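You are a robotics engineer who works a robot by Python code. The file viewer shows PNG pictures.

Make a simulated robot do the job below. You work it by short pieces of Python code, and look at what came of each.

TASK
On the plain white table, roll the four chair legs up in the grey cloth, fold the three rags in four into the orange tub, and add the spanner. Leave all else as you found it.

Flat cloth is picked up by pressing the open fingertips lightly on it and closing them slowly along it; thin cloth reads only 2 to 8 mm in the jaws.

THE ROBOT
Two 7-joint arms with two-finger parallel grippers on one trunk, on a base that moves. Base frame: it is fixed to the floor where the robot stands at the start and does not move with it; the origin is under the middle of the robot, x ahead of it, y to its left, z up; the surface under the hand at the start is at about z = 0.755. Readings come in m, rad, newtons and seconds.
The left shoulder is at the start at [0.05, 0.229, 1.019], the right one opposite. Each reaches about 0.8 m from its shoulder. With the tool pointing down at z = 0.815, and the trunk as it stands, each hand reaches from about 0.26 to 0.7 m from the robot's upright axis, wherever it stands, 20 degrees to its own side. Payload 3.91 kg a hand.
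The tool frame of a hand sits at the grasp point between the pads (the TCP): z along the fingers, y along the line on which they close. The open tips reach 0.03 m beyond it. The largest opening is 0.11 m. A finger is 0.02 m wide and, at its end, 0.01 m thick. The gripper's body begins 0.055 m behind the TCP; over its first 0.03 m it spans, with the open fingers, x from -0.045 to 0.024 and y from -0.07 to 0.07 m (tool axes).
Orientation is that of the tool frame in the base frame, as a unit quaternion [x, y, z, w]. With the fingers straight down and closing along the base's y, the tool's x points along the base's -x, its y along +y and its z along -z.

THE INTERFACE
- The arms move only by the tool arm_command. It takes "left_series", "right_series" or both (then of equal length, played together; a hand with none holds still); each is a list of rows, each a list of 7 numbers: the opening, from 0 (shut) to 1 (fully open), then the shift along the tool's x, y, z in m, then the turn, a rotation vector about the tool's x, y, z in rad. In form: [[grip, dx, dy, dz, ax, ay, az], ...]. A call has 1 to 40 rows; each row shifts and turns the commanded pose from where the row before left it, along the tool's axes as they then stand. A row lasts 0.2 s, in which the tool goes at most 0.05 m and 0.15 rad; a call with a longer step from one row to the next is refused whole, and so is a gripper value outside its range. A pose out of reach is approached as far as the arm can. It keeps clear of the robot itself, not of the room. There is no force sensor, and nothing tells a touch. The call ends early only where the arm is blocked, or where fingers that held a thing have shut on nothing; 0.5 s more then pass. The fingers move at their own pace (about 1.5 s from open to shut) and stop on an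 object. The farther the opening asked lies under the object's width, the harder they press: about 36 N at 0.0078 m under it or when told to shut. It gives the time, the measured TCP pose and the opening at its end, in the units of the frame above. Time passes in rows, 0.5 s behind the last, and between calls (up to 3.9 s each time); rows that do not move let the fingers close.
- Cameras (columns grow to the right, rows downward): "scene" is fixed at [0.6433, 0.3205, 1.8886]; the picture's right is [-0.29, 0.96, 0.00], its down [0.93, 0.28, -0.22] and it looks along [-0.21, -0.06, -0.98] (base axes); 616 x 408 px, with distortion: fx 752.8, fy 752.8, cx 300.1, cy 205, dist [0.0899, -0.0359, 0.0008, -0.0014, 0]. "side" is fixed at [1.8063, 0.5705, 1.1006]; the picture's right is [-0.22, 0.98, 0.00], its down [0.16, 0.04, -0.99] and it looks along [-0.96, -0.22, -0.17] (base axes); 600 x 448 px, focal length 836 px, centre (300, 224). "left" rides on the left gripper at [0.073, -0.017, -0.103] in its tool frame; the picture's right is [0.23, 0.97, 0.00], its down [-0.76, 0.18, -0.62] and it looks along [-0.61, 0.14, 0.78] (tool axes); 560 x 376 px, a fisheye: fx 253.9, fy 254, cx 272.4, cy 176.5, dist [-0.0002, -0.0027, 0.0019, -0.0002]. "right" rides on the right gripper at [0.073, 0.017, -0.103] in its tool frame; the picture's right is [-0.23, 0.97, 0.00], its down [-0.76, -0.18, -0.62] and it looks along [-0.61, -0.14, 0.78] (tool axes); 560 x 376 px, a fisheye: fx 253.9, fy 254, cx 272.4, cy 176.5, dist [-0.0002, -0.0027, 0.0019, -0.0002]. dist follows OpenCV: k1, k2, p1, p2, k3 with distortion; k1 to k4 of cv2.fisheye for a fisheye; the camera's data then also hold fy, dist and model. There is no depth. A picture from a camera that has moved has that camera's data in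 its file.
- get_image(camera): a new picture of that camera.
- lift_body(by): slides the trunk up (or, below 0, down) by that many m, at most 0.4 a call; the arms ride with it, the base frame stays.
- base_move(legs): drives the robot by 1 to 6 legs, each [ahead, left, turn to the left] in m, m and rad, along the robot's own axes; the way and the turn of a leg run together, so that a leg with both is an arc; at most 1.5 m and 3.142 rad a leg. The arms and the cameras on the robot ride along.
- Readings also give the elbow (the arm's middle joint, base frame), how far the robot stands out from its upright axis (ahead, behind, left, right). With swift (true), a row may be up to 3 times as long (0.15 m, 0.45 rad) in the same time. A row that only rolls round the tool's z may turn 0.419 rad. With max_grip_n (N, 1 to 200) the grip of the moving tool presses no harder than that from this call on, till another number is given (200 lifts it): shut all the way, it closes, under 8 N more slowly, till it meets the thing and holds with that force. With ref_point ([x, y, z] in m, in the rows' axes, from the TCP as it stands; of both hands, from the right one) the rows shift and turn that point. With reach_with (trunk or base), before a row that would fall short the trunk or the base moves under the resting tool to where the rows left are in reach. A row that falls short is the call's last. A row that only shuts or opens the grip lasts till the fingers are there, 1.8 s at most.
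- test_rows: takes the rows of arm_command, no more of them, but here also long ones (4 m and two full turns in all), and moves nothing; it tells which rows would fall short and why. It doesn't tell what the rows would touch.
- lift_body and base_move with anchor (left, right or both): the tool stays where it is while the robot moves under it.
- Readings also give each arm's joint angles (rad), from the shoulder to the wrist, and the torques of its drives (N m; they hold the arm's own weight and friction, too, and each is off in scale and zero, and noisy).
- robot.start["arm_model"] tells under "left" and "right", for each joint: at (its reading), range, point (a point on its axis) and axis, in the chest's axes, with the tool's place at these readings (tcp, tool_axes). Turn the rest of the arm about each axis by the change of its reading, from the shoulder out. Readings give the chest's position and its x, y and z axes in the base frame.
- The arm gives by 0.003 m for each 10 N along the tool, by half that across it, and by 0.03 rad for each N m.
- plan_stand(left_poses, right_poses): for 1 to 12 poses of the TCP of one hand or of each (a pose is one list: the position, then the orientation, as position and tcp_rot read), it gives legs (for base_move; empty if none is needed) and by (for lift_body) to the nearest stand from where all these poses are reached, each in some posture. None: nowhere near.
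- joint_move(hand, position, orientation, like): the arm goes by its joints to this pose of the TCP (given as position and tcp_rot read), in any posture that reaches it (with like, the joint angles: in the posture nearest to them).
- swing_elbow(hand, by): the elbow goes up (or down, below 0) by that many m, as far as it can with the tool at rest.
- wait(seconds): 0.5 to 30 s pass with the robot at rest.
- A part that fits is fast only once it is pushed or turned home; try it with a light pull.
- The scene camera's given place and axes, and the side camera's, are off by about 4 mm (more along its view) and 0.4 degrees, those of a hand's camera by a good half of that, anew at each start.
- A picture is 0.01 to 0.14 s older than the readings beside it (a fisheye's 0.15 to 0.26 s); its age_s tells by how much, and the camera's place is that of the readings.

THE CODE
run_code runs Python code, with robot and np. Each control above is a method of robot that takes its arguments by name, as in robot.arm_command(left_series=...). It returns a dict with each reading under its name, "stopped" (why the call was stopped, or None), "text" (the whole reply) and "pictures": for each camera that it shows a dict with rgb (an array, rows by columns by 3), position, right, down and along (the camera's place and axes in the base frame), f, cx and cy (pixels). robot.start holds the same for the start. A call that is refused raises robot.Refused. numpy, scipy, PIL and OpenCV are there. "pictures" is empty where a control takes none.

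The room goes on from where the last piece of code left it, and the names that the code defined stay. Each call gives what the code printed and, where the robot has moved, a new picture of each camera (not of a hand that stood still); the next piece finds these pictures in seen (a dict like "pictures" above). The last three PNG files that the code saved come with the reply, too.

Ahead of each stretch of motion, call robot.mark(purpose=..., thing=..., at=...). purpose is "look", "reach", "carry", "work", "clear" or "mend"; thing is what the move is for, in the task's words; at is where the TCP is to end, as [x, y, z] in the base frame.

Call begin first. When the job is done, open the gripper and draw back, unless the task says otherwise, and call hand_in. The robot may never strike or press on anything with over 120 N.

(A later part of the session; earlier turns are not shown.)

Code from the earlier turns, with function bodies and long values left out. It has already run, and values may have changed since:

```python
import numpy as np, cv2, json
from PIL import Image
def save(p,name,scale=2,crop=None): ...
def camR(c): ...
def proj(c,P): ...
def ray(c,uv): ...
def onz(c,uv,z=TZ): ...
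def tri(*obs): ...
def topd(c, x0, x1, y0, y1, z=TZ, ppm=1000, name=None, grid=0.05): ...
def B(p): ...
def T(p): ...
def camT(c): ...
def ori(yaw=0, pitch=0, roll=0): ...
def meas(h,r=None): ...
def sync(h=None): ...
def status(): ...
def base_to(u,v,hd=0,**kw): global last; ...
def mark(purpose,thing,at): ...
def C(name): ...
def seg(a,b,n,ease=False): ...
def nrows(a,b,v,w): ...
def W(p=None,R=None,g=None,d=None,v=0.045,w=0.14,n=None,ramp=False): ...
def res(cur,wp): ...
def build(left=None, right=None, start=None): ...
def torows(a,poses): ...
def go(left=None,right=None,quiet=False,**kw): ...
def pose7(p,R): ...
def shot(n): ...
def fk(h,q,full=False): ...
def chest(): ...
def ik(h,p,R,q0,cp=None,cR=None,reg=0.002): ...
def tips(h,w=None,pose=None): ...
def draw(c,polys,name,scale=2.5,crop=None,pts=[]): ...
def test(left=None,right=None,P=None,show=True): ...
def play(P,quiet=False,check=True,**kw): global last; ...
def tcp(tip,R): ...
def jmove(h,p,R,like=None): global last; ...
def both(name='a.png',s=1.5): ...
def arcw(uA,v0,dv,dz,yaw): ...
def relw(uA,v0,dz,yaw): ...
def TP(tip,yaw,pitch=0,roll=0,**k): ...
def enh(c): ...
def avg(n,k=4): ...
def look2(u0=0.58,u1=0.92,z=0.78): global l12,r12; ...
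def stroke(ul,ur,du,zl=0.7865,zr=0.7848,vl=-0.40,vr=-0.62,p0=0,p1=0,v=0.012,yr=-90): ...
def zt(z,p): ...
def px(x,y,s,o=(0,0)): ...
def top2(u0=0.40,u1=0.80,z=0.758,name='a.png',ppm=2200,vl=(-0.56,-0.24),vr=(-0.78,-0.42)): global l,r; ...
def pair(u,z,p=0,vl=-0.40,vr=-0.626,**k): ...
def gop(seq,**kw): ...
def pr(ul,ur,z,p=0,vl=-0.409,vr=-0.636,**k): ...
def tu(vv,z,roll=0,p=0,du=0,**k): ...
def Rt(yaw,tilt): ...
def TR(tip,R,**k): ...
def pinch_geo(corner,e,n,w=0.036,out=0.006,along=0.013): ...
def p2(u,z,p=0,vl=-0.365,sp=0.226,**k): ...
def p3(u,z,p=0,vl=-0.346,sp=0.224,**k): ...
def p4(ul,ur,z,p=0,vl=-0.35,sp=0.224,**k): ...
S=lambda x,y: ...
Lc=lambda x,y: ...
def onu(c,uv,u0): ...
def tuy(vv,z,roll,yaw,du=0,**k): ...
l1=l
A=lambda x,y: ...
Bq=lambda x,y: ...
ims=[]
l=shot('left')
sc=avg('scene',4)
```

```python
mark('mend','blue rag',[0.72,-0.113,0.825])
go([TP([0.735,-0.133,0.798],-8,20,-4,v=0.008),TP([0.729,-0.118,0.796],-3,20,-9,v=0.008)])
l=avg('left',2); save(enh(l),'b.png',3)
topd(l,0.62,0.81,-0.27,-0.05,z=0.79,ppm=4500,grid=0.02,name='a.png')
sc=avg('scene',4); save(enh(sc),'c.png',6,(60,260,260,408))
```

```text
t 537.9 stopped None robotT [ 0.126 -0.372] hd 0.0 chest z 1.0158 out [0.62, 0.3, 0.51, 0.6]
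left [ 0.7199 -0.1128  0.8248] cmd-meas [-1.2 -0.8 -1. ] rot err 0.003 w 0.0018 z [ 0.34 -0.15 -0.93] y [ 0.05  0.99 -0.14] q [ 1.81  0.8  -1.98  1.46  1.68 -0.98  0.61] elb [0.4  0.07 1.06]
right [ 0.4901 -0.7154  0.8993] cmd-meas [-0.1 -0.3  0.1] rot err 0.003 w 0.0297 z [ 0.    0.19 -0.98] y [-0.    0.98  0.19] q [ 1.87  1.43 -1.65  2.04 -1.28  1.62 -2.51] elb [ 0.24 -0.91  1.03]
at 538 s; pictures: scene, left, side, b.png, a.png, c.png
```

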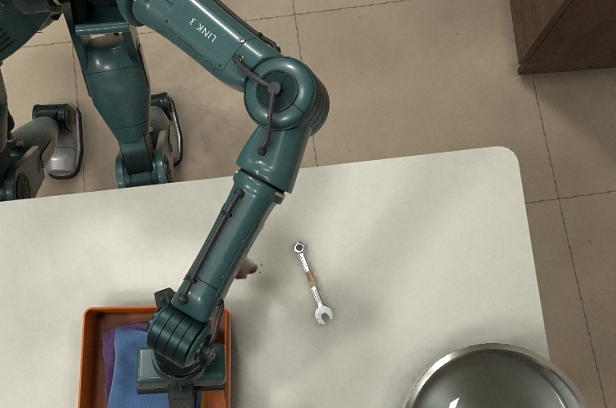

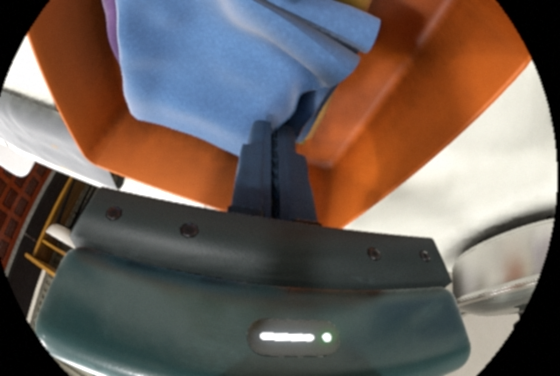

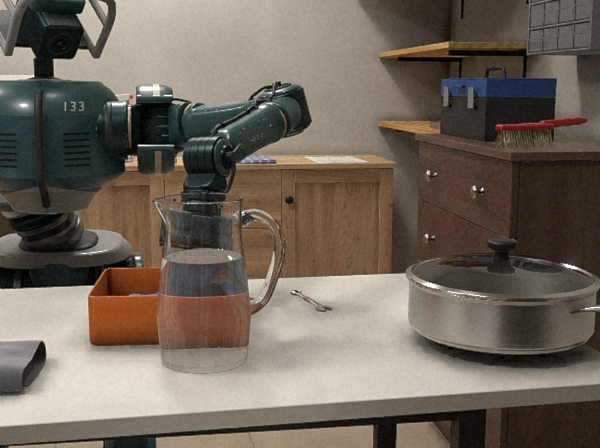

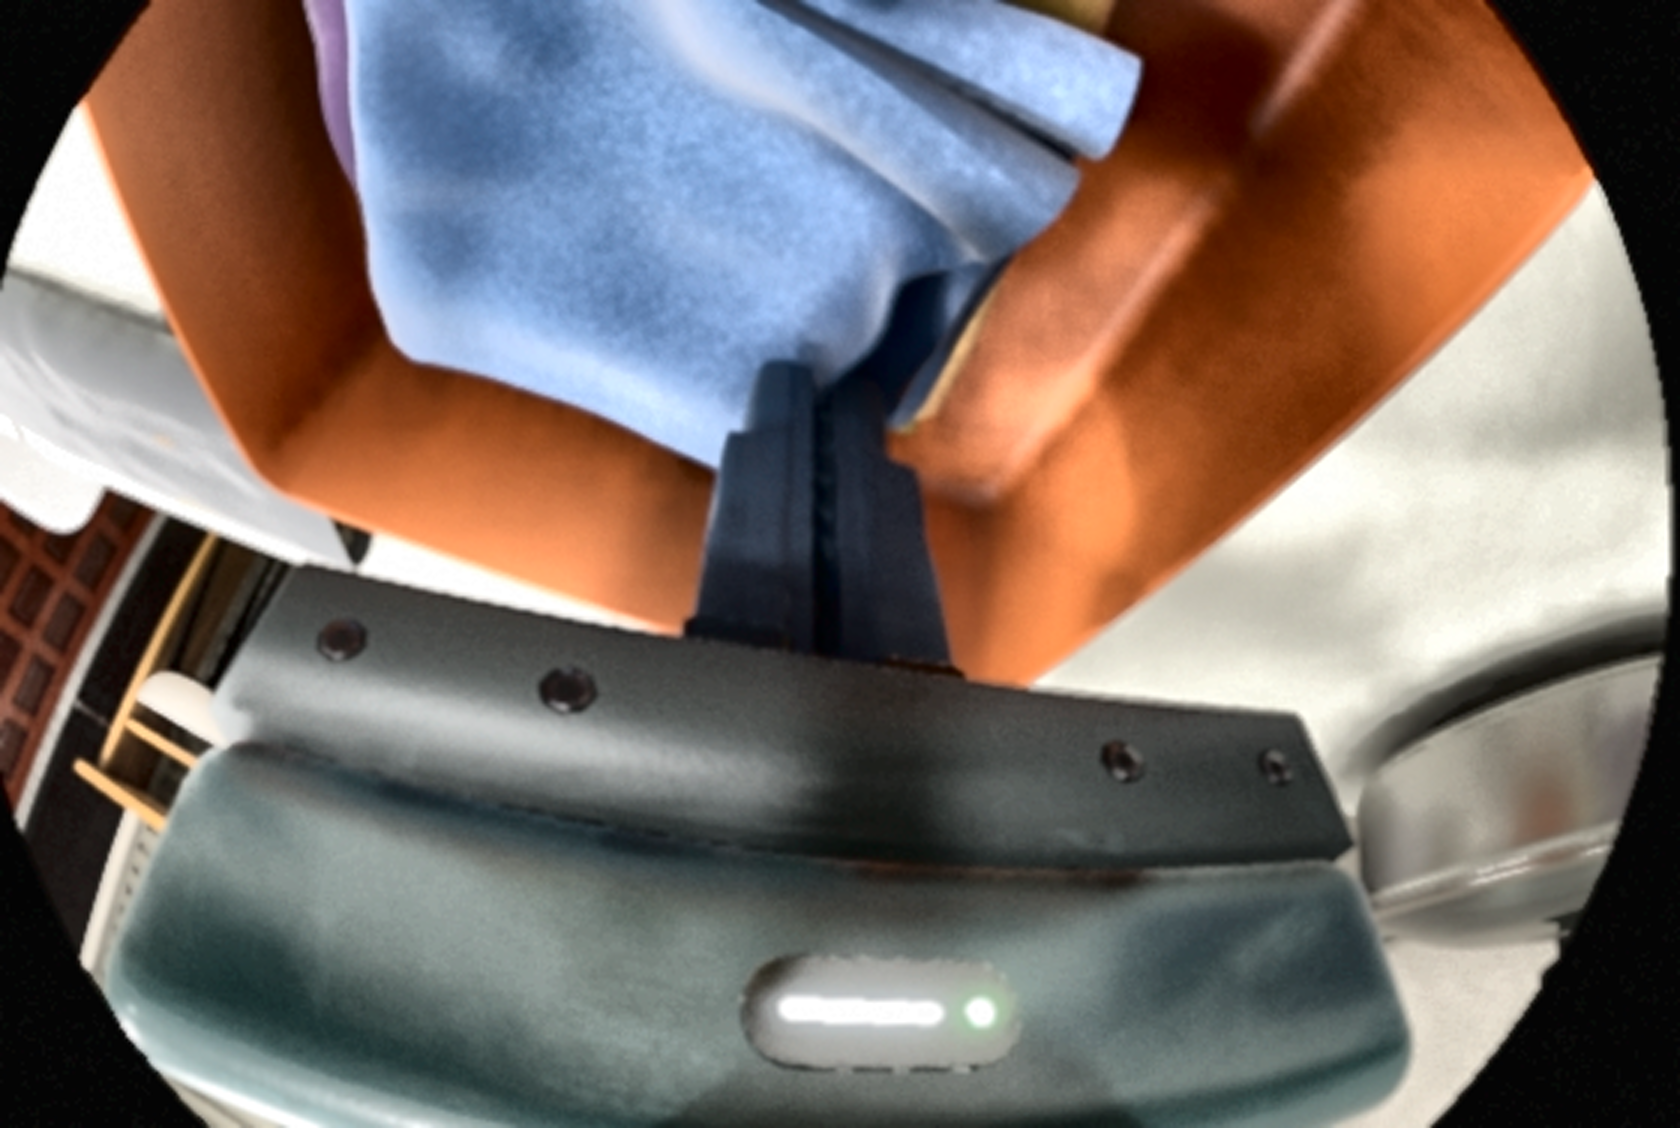

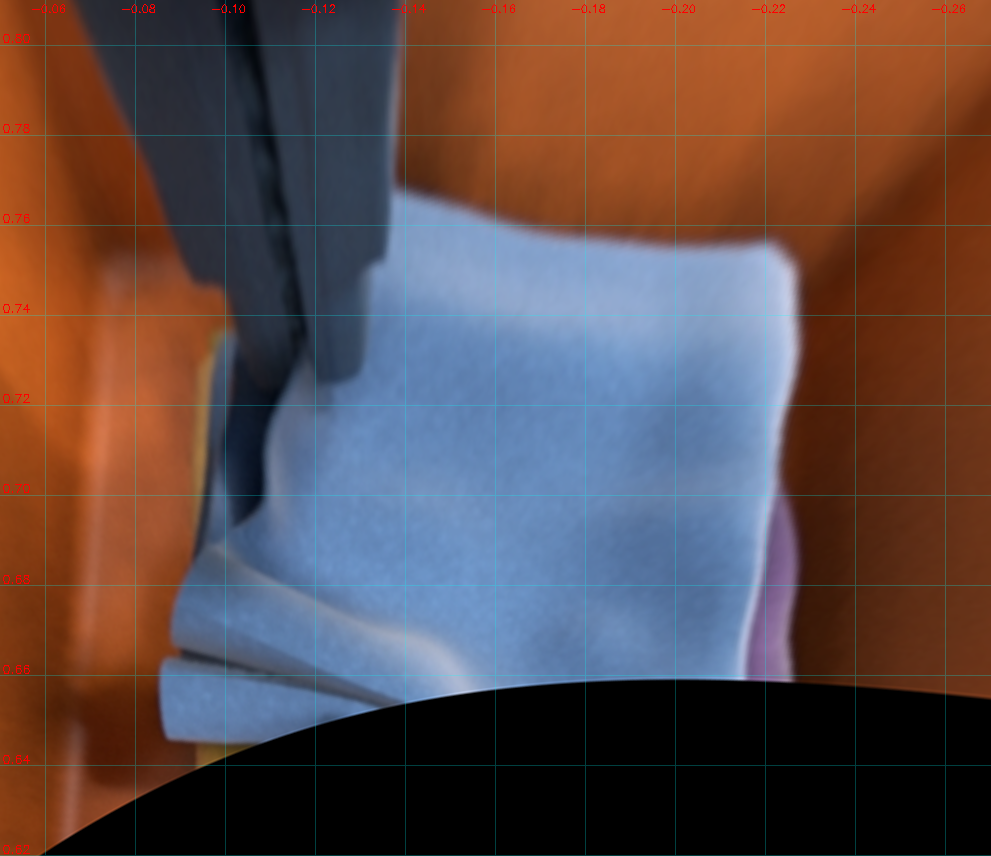

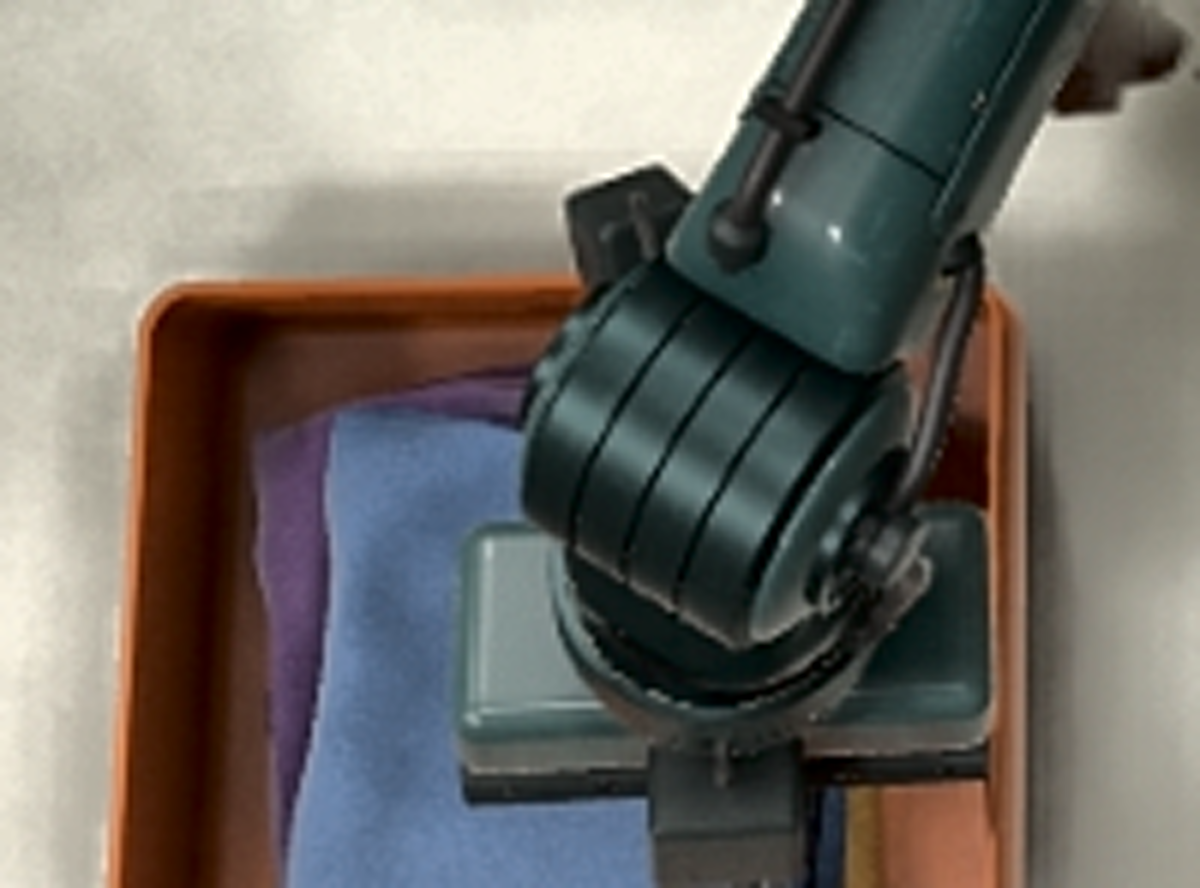

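```python
mark('clear','blue rag',[0.68,-0.09,0.91])
go([TP([0.728,-0.111,0.791],-2,20,-9,v=0.006),TP([0.728,-0.101,0.790],-2,20,-4,g=0.02/0.11,n=3,ramp=True),TP([0.725,-0.100,0.812],-2,18,-2,v=0.014),TP([0.69,-0.085,0.875],2,5,0,g=0.04/0.11,v=0.035)])
l=avg('left',3); save(enh(l),'b.png',3)
topd(l,0.59,0.80,-0.28,-0.04,z=0.788,ppm=4000,grid=0.02,name='a.png')
```

```text
t 540.5 stopped None robotT [ 0.126 -0.372] hd 0.0 chest z 1.0169 out [0.6, 0.3, 0.49, 0.6]
left [ 0.6878 -0.0846  0.9063] cmd-meas [-0.4 -0.4 -1.4] rot err 0.006 w 0.0398 z [ 0.09  0.   -1.  ] y [-0.03  1.   -0.  ] q [ 1.97  0.74 -1.97  1.34  1.84 -1.45  0.57] elb [0.4  0.05 1.1 ]
right [ 0.4901 -0.7155  0.8993] cmd-meas [-0.1 -0.2  0.1] rot err 0.003 w 0.0297 z [ 0.    0.19 -0.98] y [-0.    0.98  0.19] q [ 1.86  1.43 -1.65  2.04 -1.28  1.62 -2.51] elb [ 0.24 -0.91  1.03]
at 540 s; pictures: scene, left, side, b.png, a.png
```

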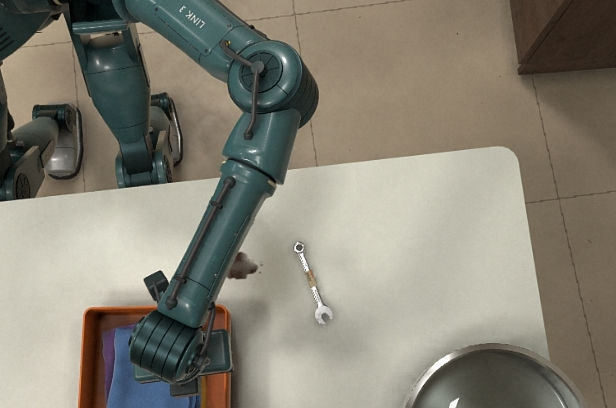

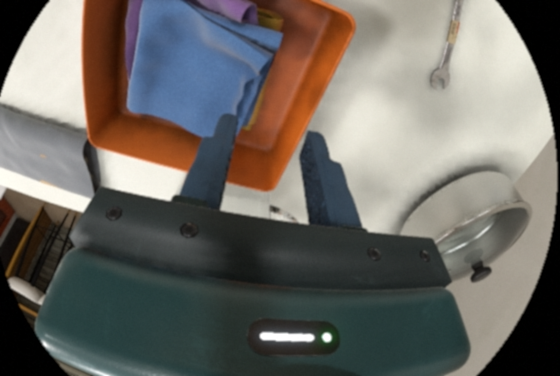

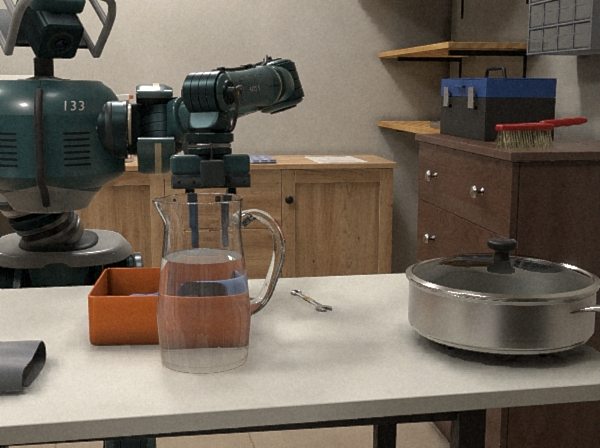

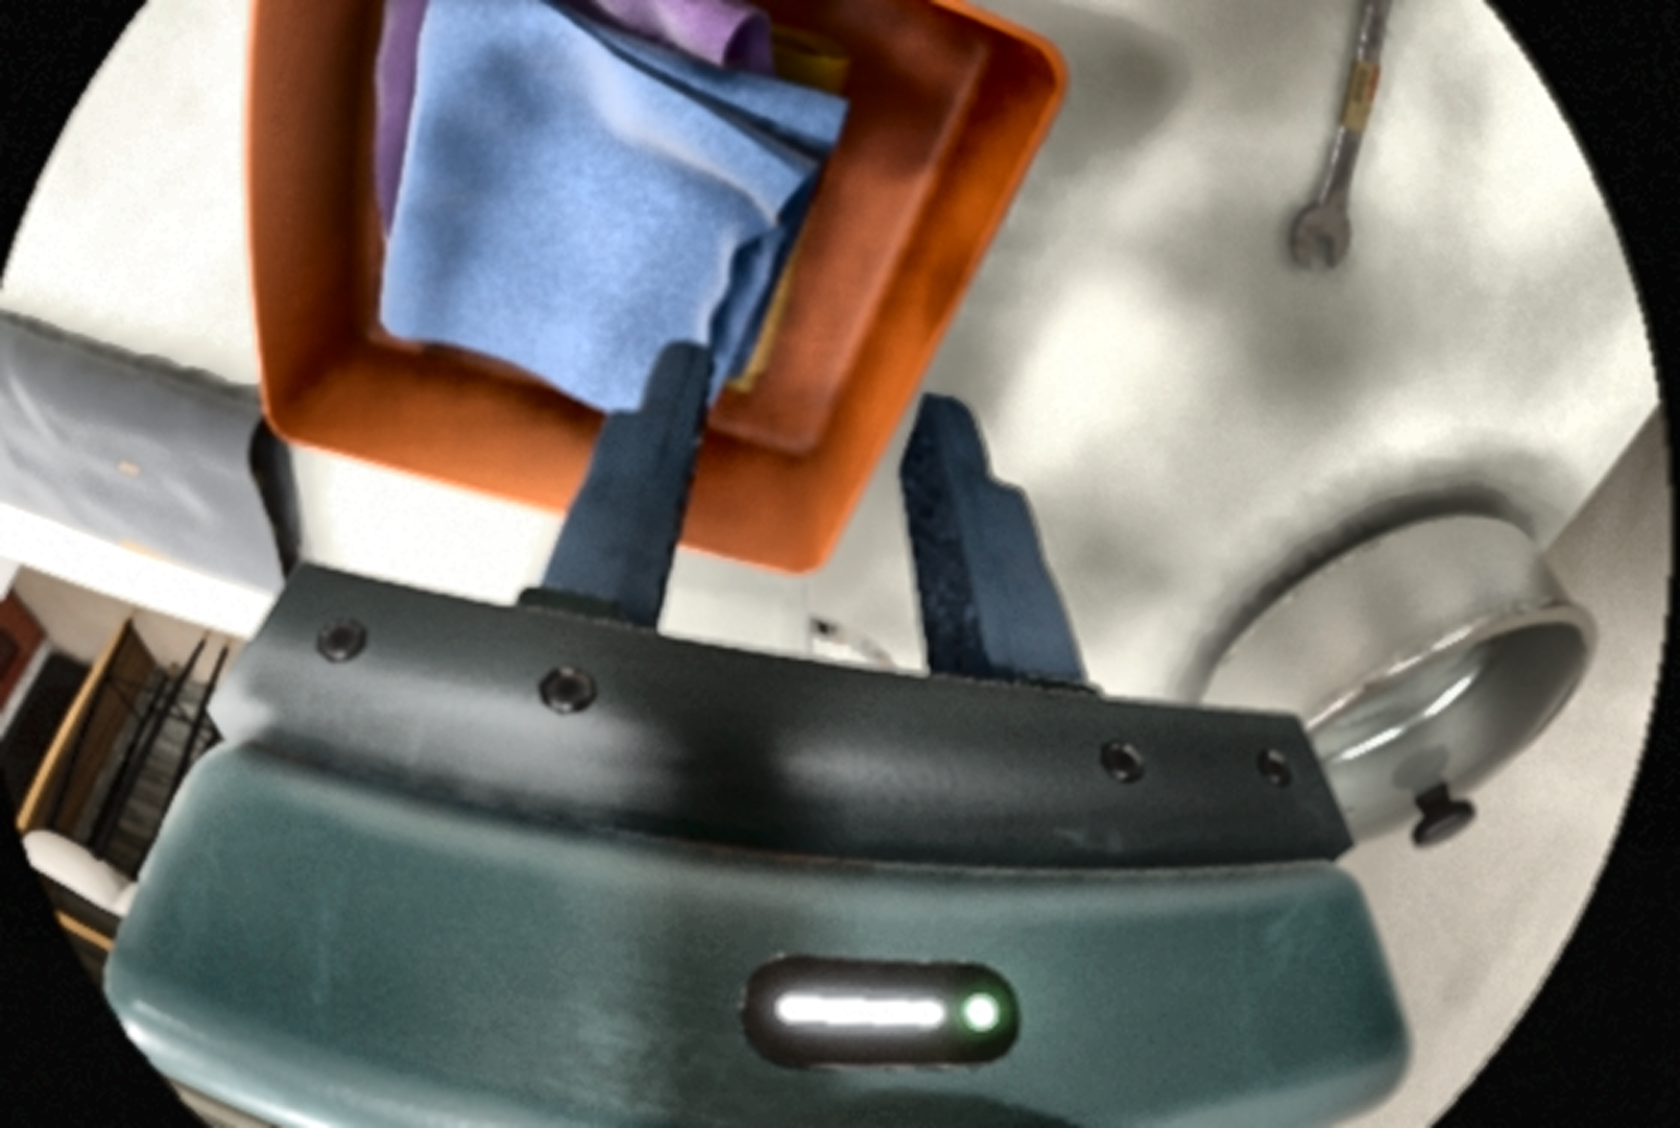

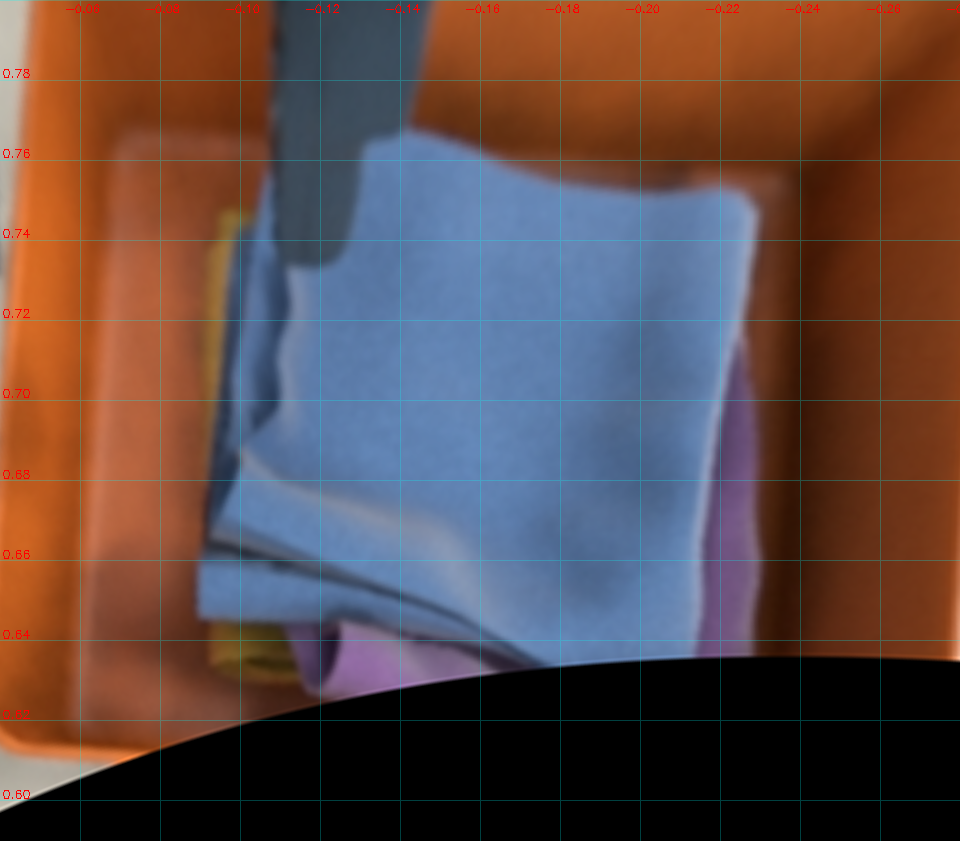

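```python
sc=avg('scene',4)
a=onz(sc,(299,247.5),0.76); b=onz(sc,(323.5,315),0.76); print(a,b,np.degrees(np.arctan2(b[1]-a[1],b[0]-a[0])))
mark('reach','spanner',[0.59,0.074,0.83])
go([TP([0.63,0.0,0.86],8,0,0,v=0.04),TP([0.592,0.068,0.822],13,0,0,v=0.035),TP([0.588,0.074,0.797],13,0,0,v=0.02)])
l=avg('left',3); save(l,'b.png',3)
topd(l,0.50,0.68,0.0,0.15,z=0.761,ppm=5000,grid=0.02,name='a.png')
save(enh(avg('scene',4)),'c.png',6,(60,260,260,408))
```

```text
[0.5322065  0.06009938 0.76      ] [0.63684345 0.08530417 0.76      ] 13.543315762149286
t 542.6 stopped None robotT [ 0.126 -0.372] hd 0.0 chest z 1.0165 out [0.51, 0.3, 0.57, 0.6]
left [0.5894 0.075  0.8276] cmd-meas [-1.4 -1.  -0.6] rot err 0.002 w 0.0398 z [-0.  0. -1.] y [-0.22  0.97  0.  ] q [ 1.99  1.21 -2.12  1.54  1.72 -1.43  0.51] elb [0.3  0.14 1.06]
right [ 0.4901 -0.7155  0.8993] cmd-meas [-0.1 -0.2  0.1] rot err 0.003 w 0.0297 z [ 0.    0.19 -0.98] y [-0.    0.98  0.19] q [ 1.86  1.43 -1.65  2.04 -1.28  1.62 -2.51] elb [ 0.24 -0.91  1.03]
at 543 s; pictures: scene, left, side, b.png, a.png, c.png
```

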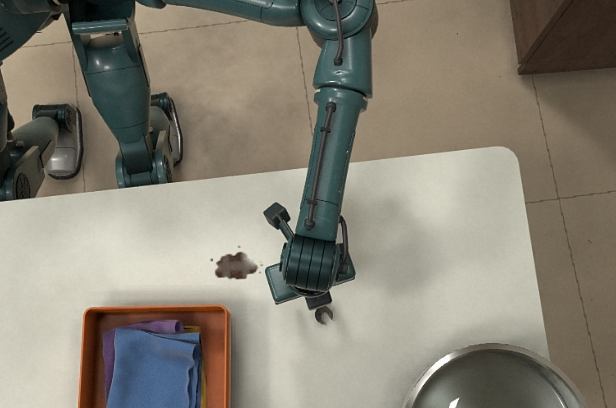

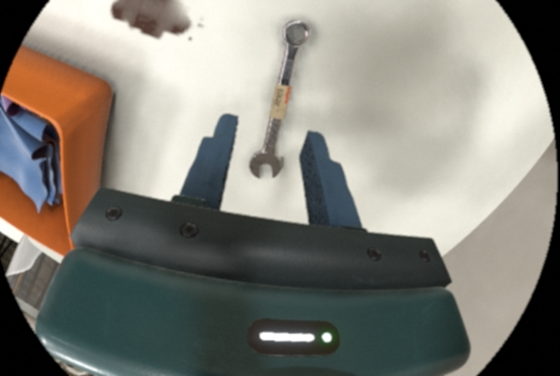

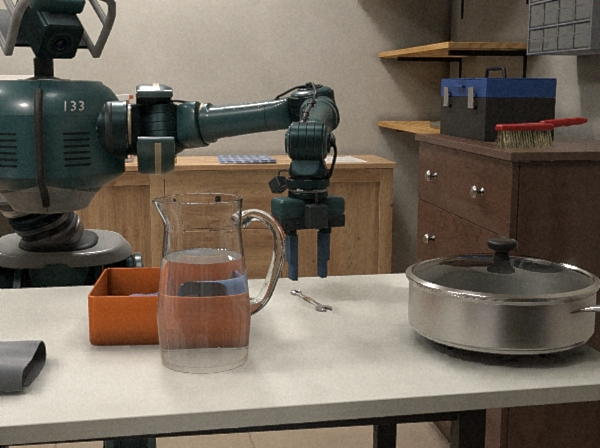

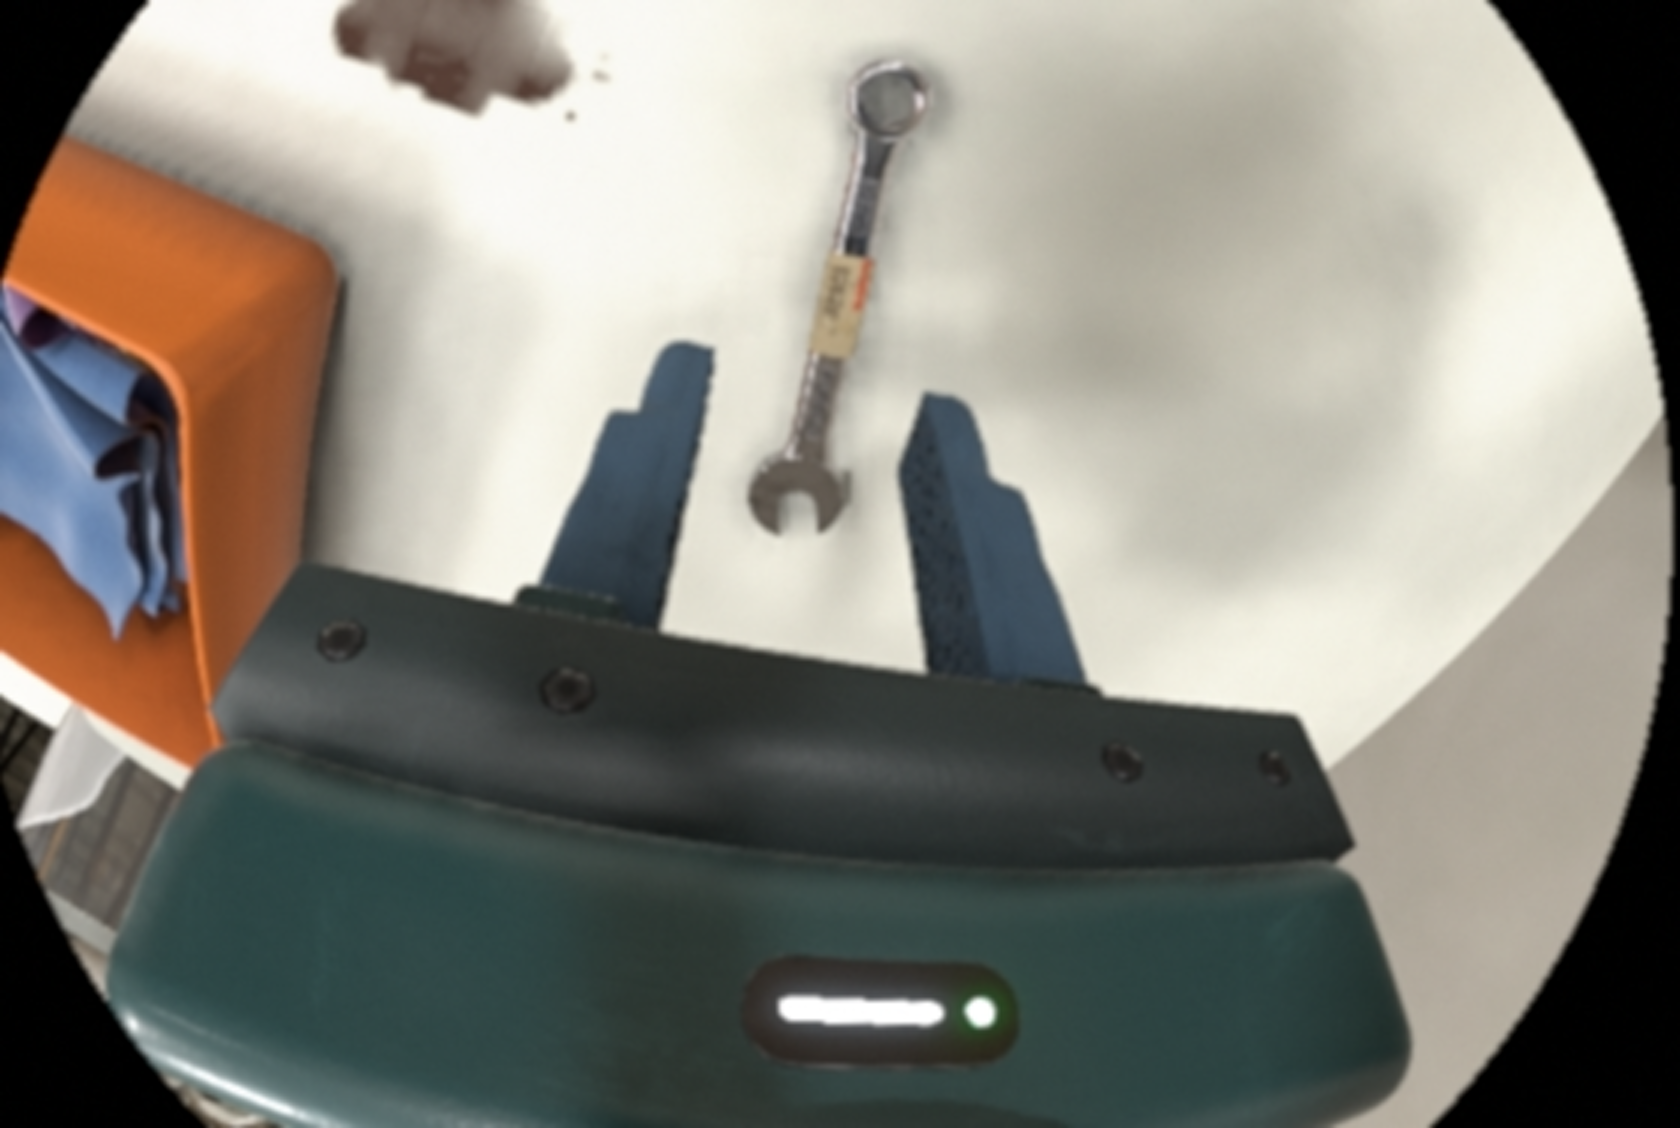

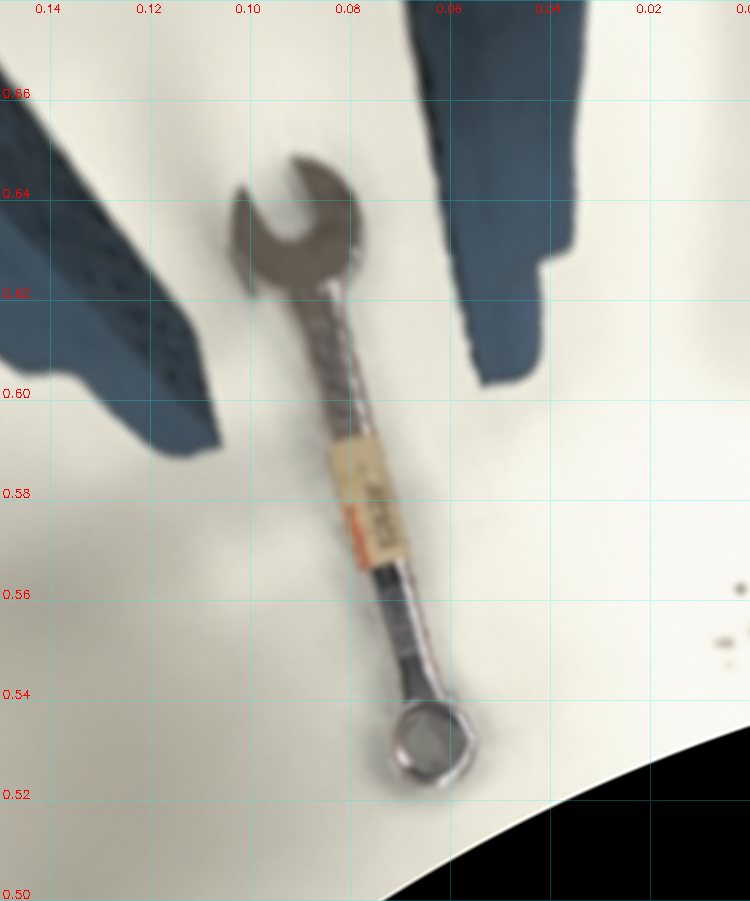

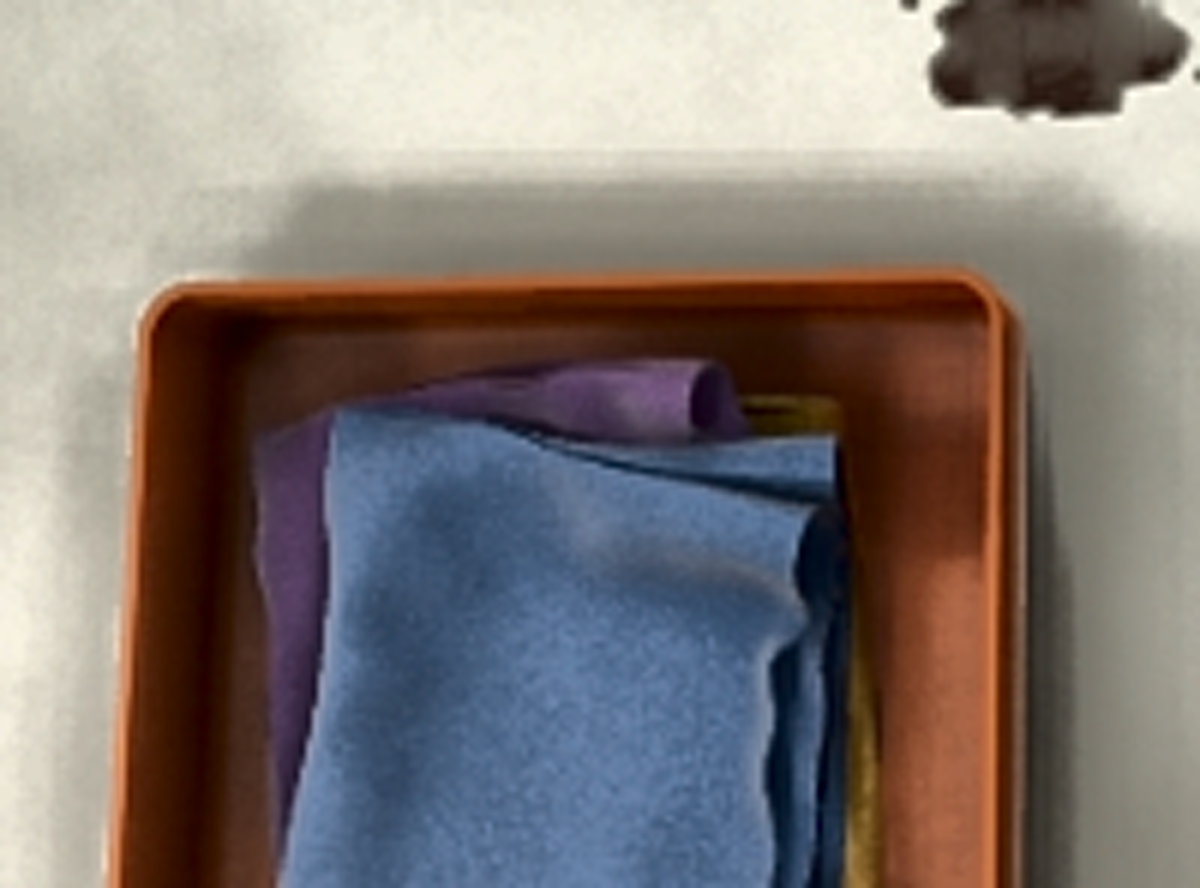

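```python
mark('reach','spanner',[0.588,0.078,0.788])
go([TP([0.587,0.077,0.770],13.5,0,0,g=0.03/0.11,v=0.018),TP([0.587,0.077,0.7577],13.5,0,0,v=0.007),TP([0.587,0.077,0.7577],13.5,0,0,g=0,n=4,ramp=True),W(n=2)])
mark('carry','spanner',[0.60,0.06,0.87])
go([TP([0.587,0.077,0.775],13.5,0,0,v=0.012),TP([0.598,0.06,0.835],13,0,0,v=0.028)])
l=avg('left',2); save(l,'b.png',3)
save(enh(avg('side',4)),'c.png',8,(250,200,370,320))
```

```text
t 545.3 stopped None robotT [ 0.126 -0.372] hd 0.0 chest z 1.0165 out [0.51, 0.3, 0.57, 0.6]
left [0.5882 0.0782 0.7879] cmd-meas [-1.2 -1.2 -0.2] rot err 0.002 w 0.0092 z [-0.  0. -1.] y [-0.23  0.97  0.  ] q [ 1.9   1.2  -2.12  1.53  1.7  -1.33  0.52] elb [0.3  0.14 1.05]
right [ 0.4901 -0.7155  0.8993] cmd-meas [-0.1 -0.2  0.1] rot err 0.003 w 0.0297 z [ 0.    0.19 -0.98] y [-0.    0.98  0.19] q [ 1.86  1.43 -1.65  2.04 -1.28  1.62 -2.51] elb [ 0.24 -0.91  1.03]
t 546.7 stopped None robotT [ 0.126 -0.372] hd 0.0 chest z 1.0161 out [0.52, 0.3, 0.57, 0.6]
left [0.5989 0.0601 0.8661] cmd-meas [-0.9 -0.1 -1.1] rot err 0.003 w 0.0092 z [ 0.  0. -1.] y [-0.22  0.98  0.  ] q [ 2.04  1.16 -2.08  1.52  1.76 -1.51  0.54] elb [0.31 0.13 1.07]
right [ 0.4901 -0.7155  0.8993] cmd-meas [-0.1 -0.2  0.1] rot err 0.003 w 0.0297 z [ 0.    0.19 -0.98] y [-0.    0.98  0.19] q [ 1.87  1.43 -1.65  2.04 -1.28  1.62 -2.51] elb [ 0.24 -0.91  1.03]
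at 547 s; pictures: scene, left, side, b.png, c.png
```

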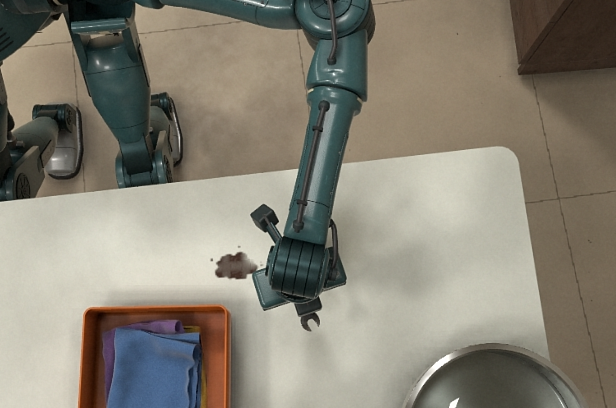

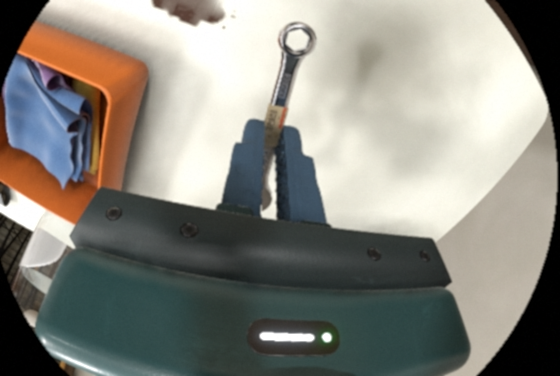

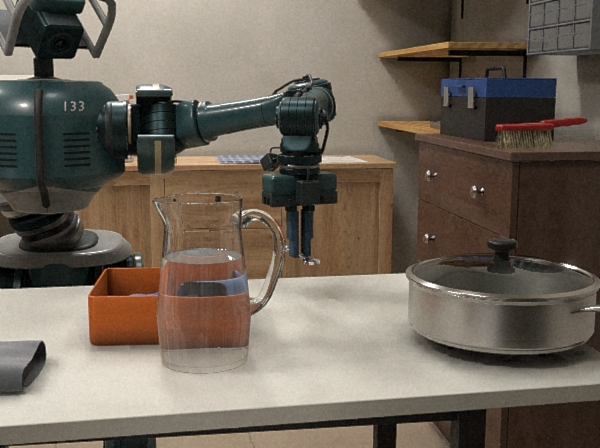

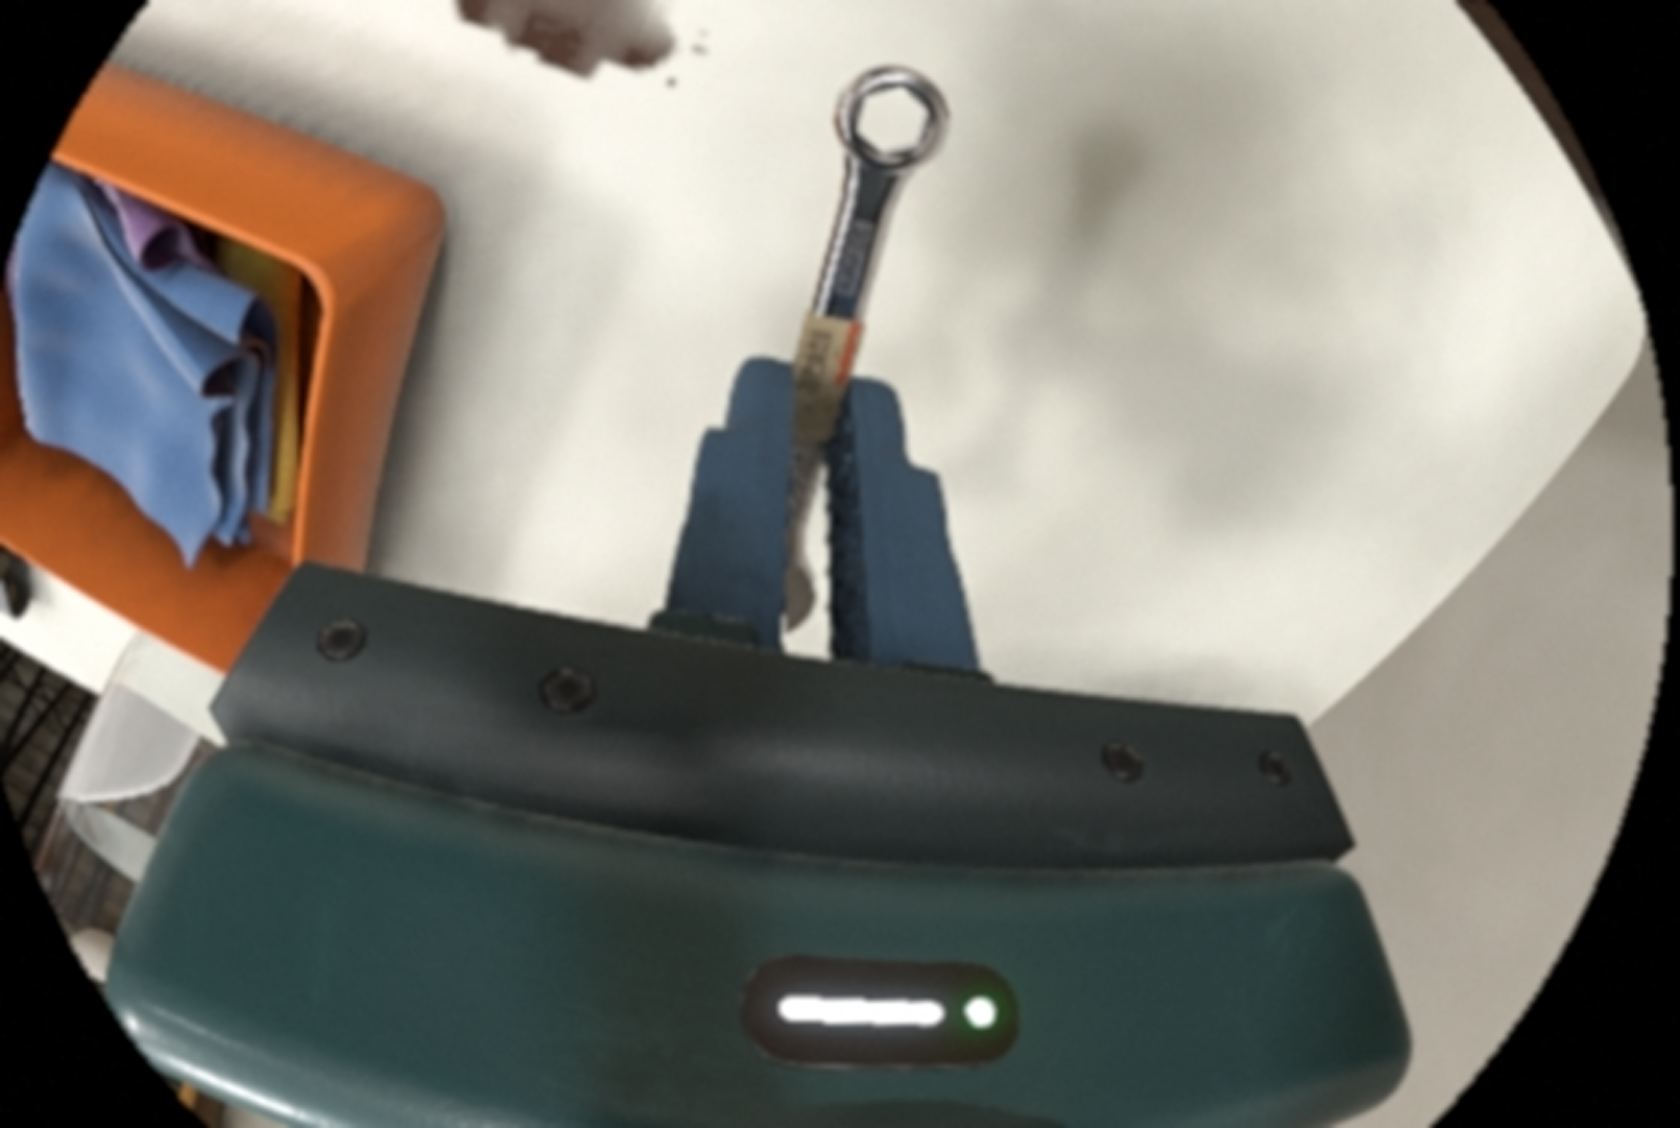

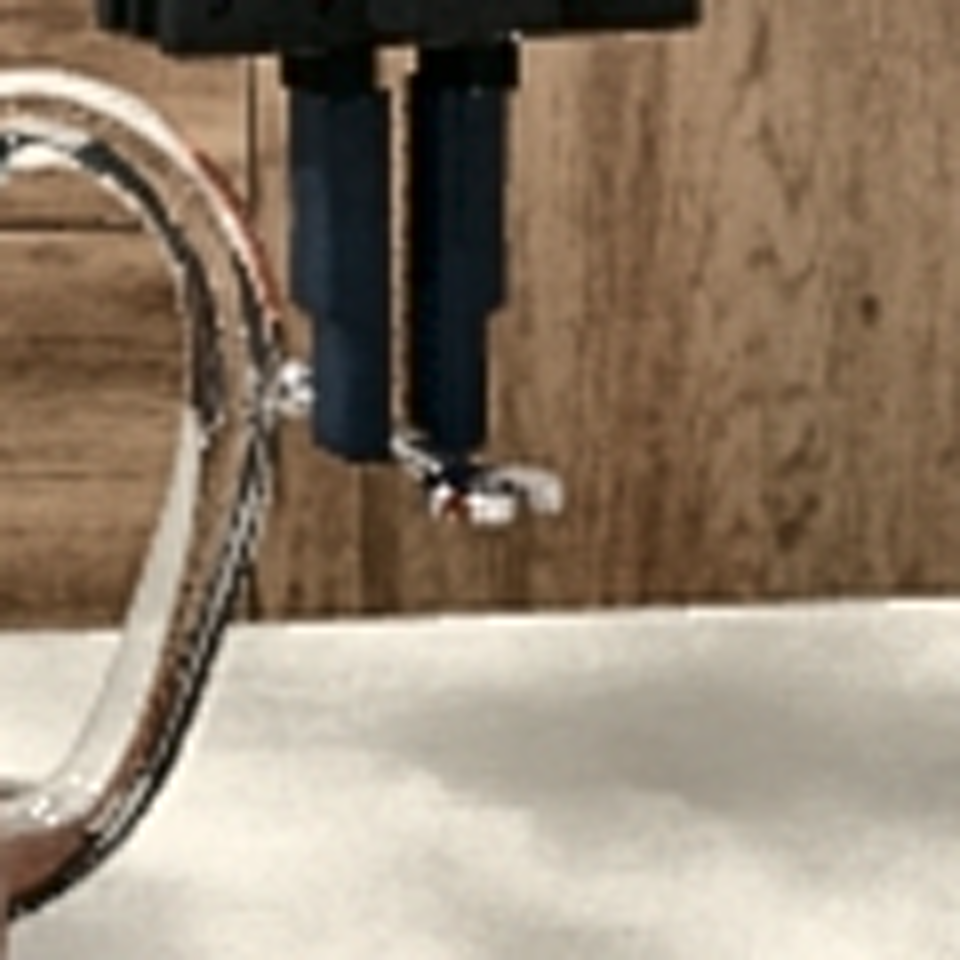

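```python
mark('carry','spanner',[0.692,-0.168,0.82])
go([TP([0.635,-0.02,0.862],13,0,0,v=0.035),TP([0.68,-0.13,0.857],12,0,0,v=0.035),TP([0.691,-0.166,0.828],12,0,0,v=0.022),TP([0.691,-0.168,0.80],12,0,0,v=0.015),TP([0.691,-0.168,0.7885],12,0,0,v=0.006)])
l=avg('left',2); save(l,'b.png',3)
```

```text
t 549.9 stopped None robotT [ 0.126 -0.372] hd 0.0 chest z 1.0159 out [0.61, 0.3, 0.44, 0.6]
left [ 0.6915 -0.1682  0.819 ] cmd-meas [-0.5  0.2 -0.5] rot err 0.005 w 0.0092 z [ 0.  0. -1.] y [-0.2   0.98  0.  ] q [ 1.82  0.53 -2.03  1.27  1.88 -1.33  0.87] elb [ 0.45 -0.    1.08]
right [ 0.4901 -0.7155  0.8993] cmd-meas [-0.1 -0.2  0.1] rot err 0.003 w 0.0297 z [ 0.    0.19 -0.98] y [-0.    0.98  0.19] q [ 1.87  1.43 -1.65  2.04 -1.28  1.62 -2.51] elb [ 0.24 -0.91  1.03]
at 550 s; pictures: scene, left, side, b.png
```

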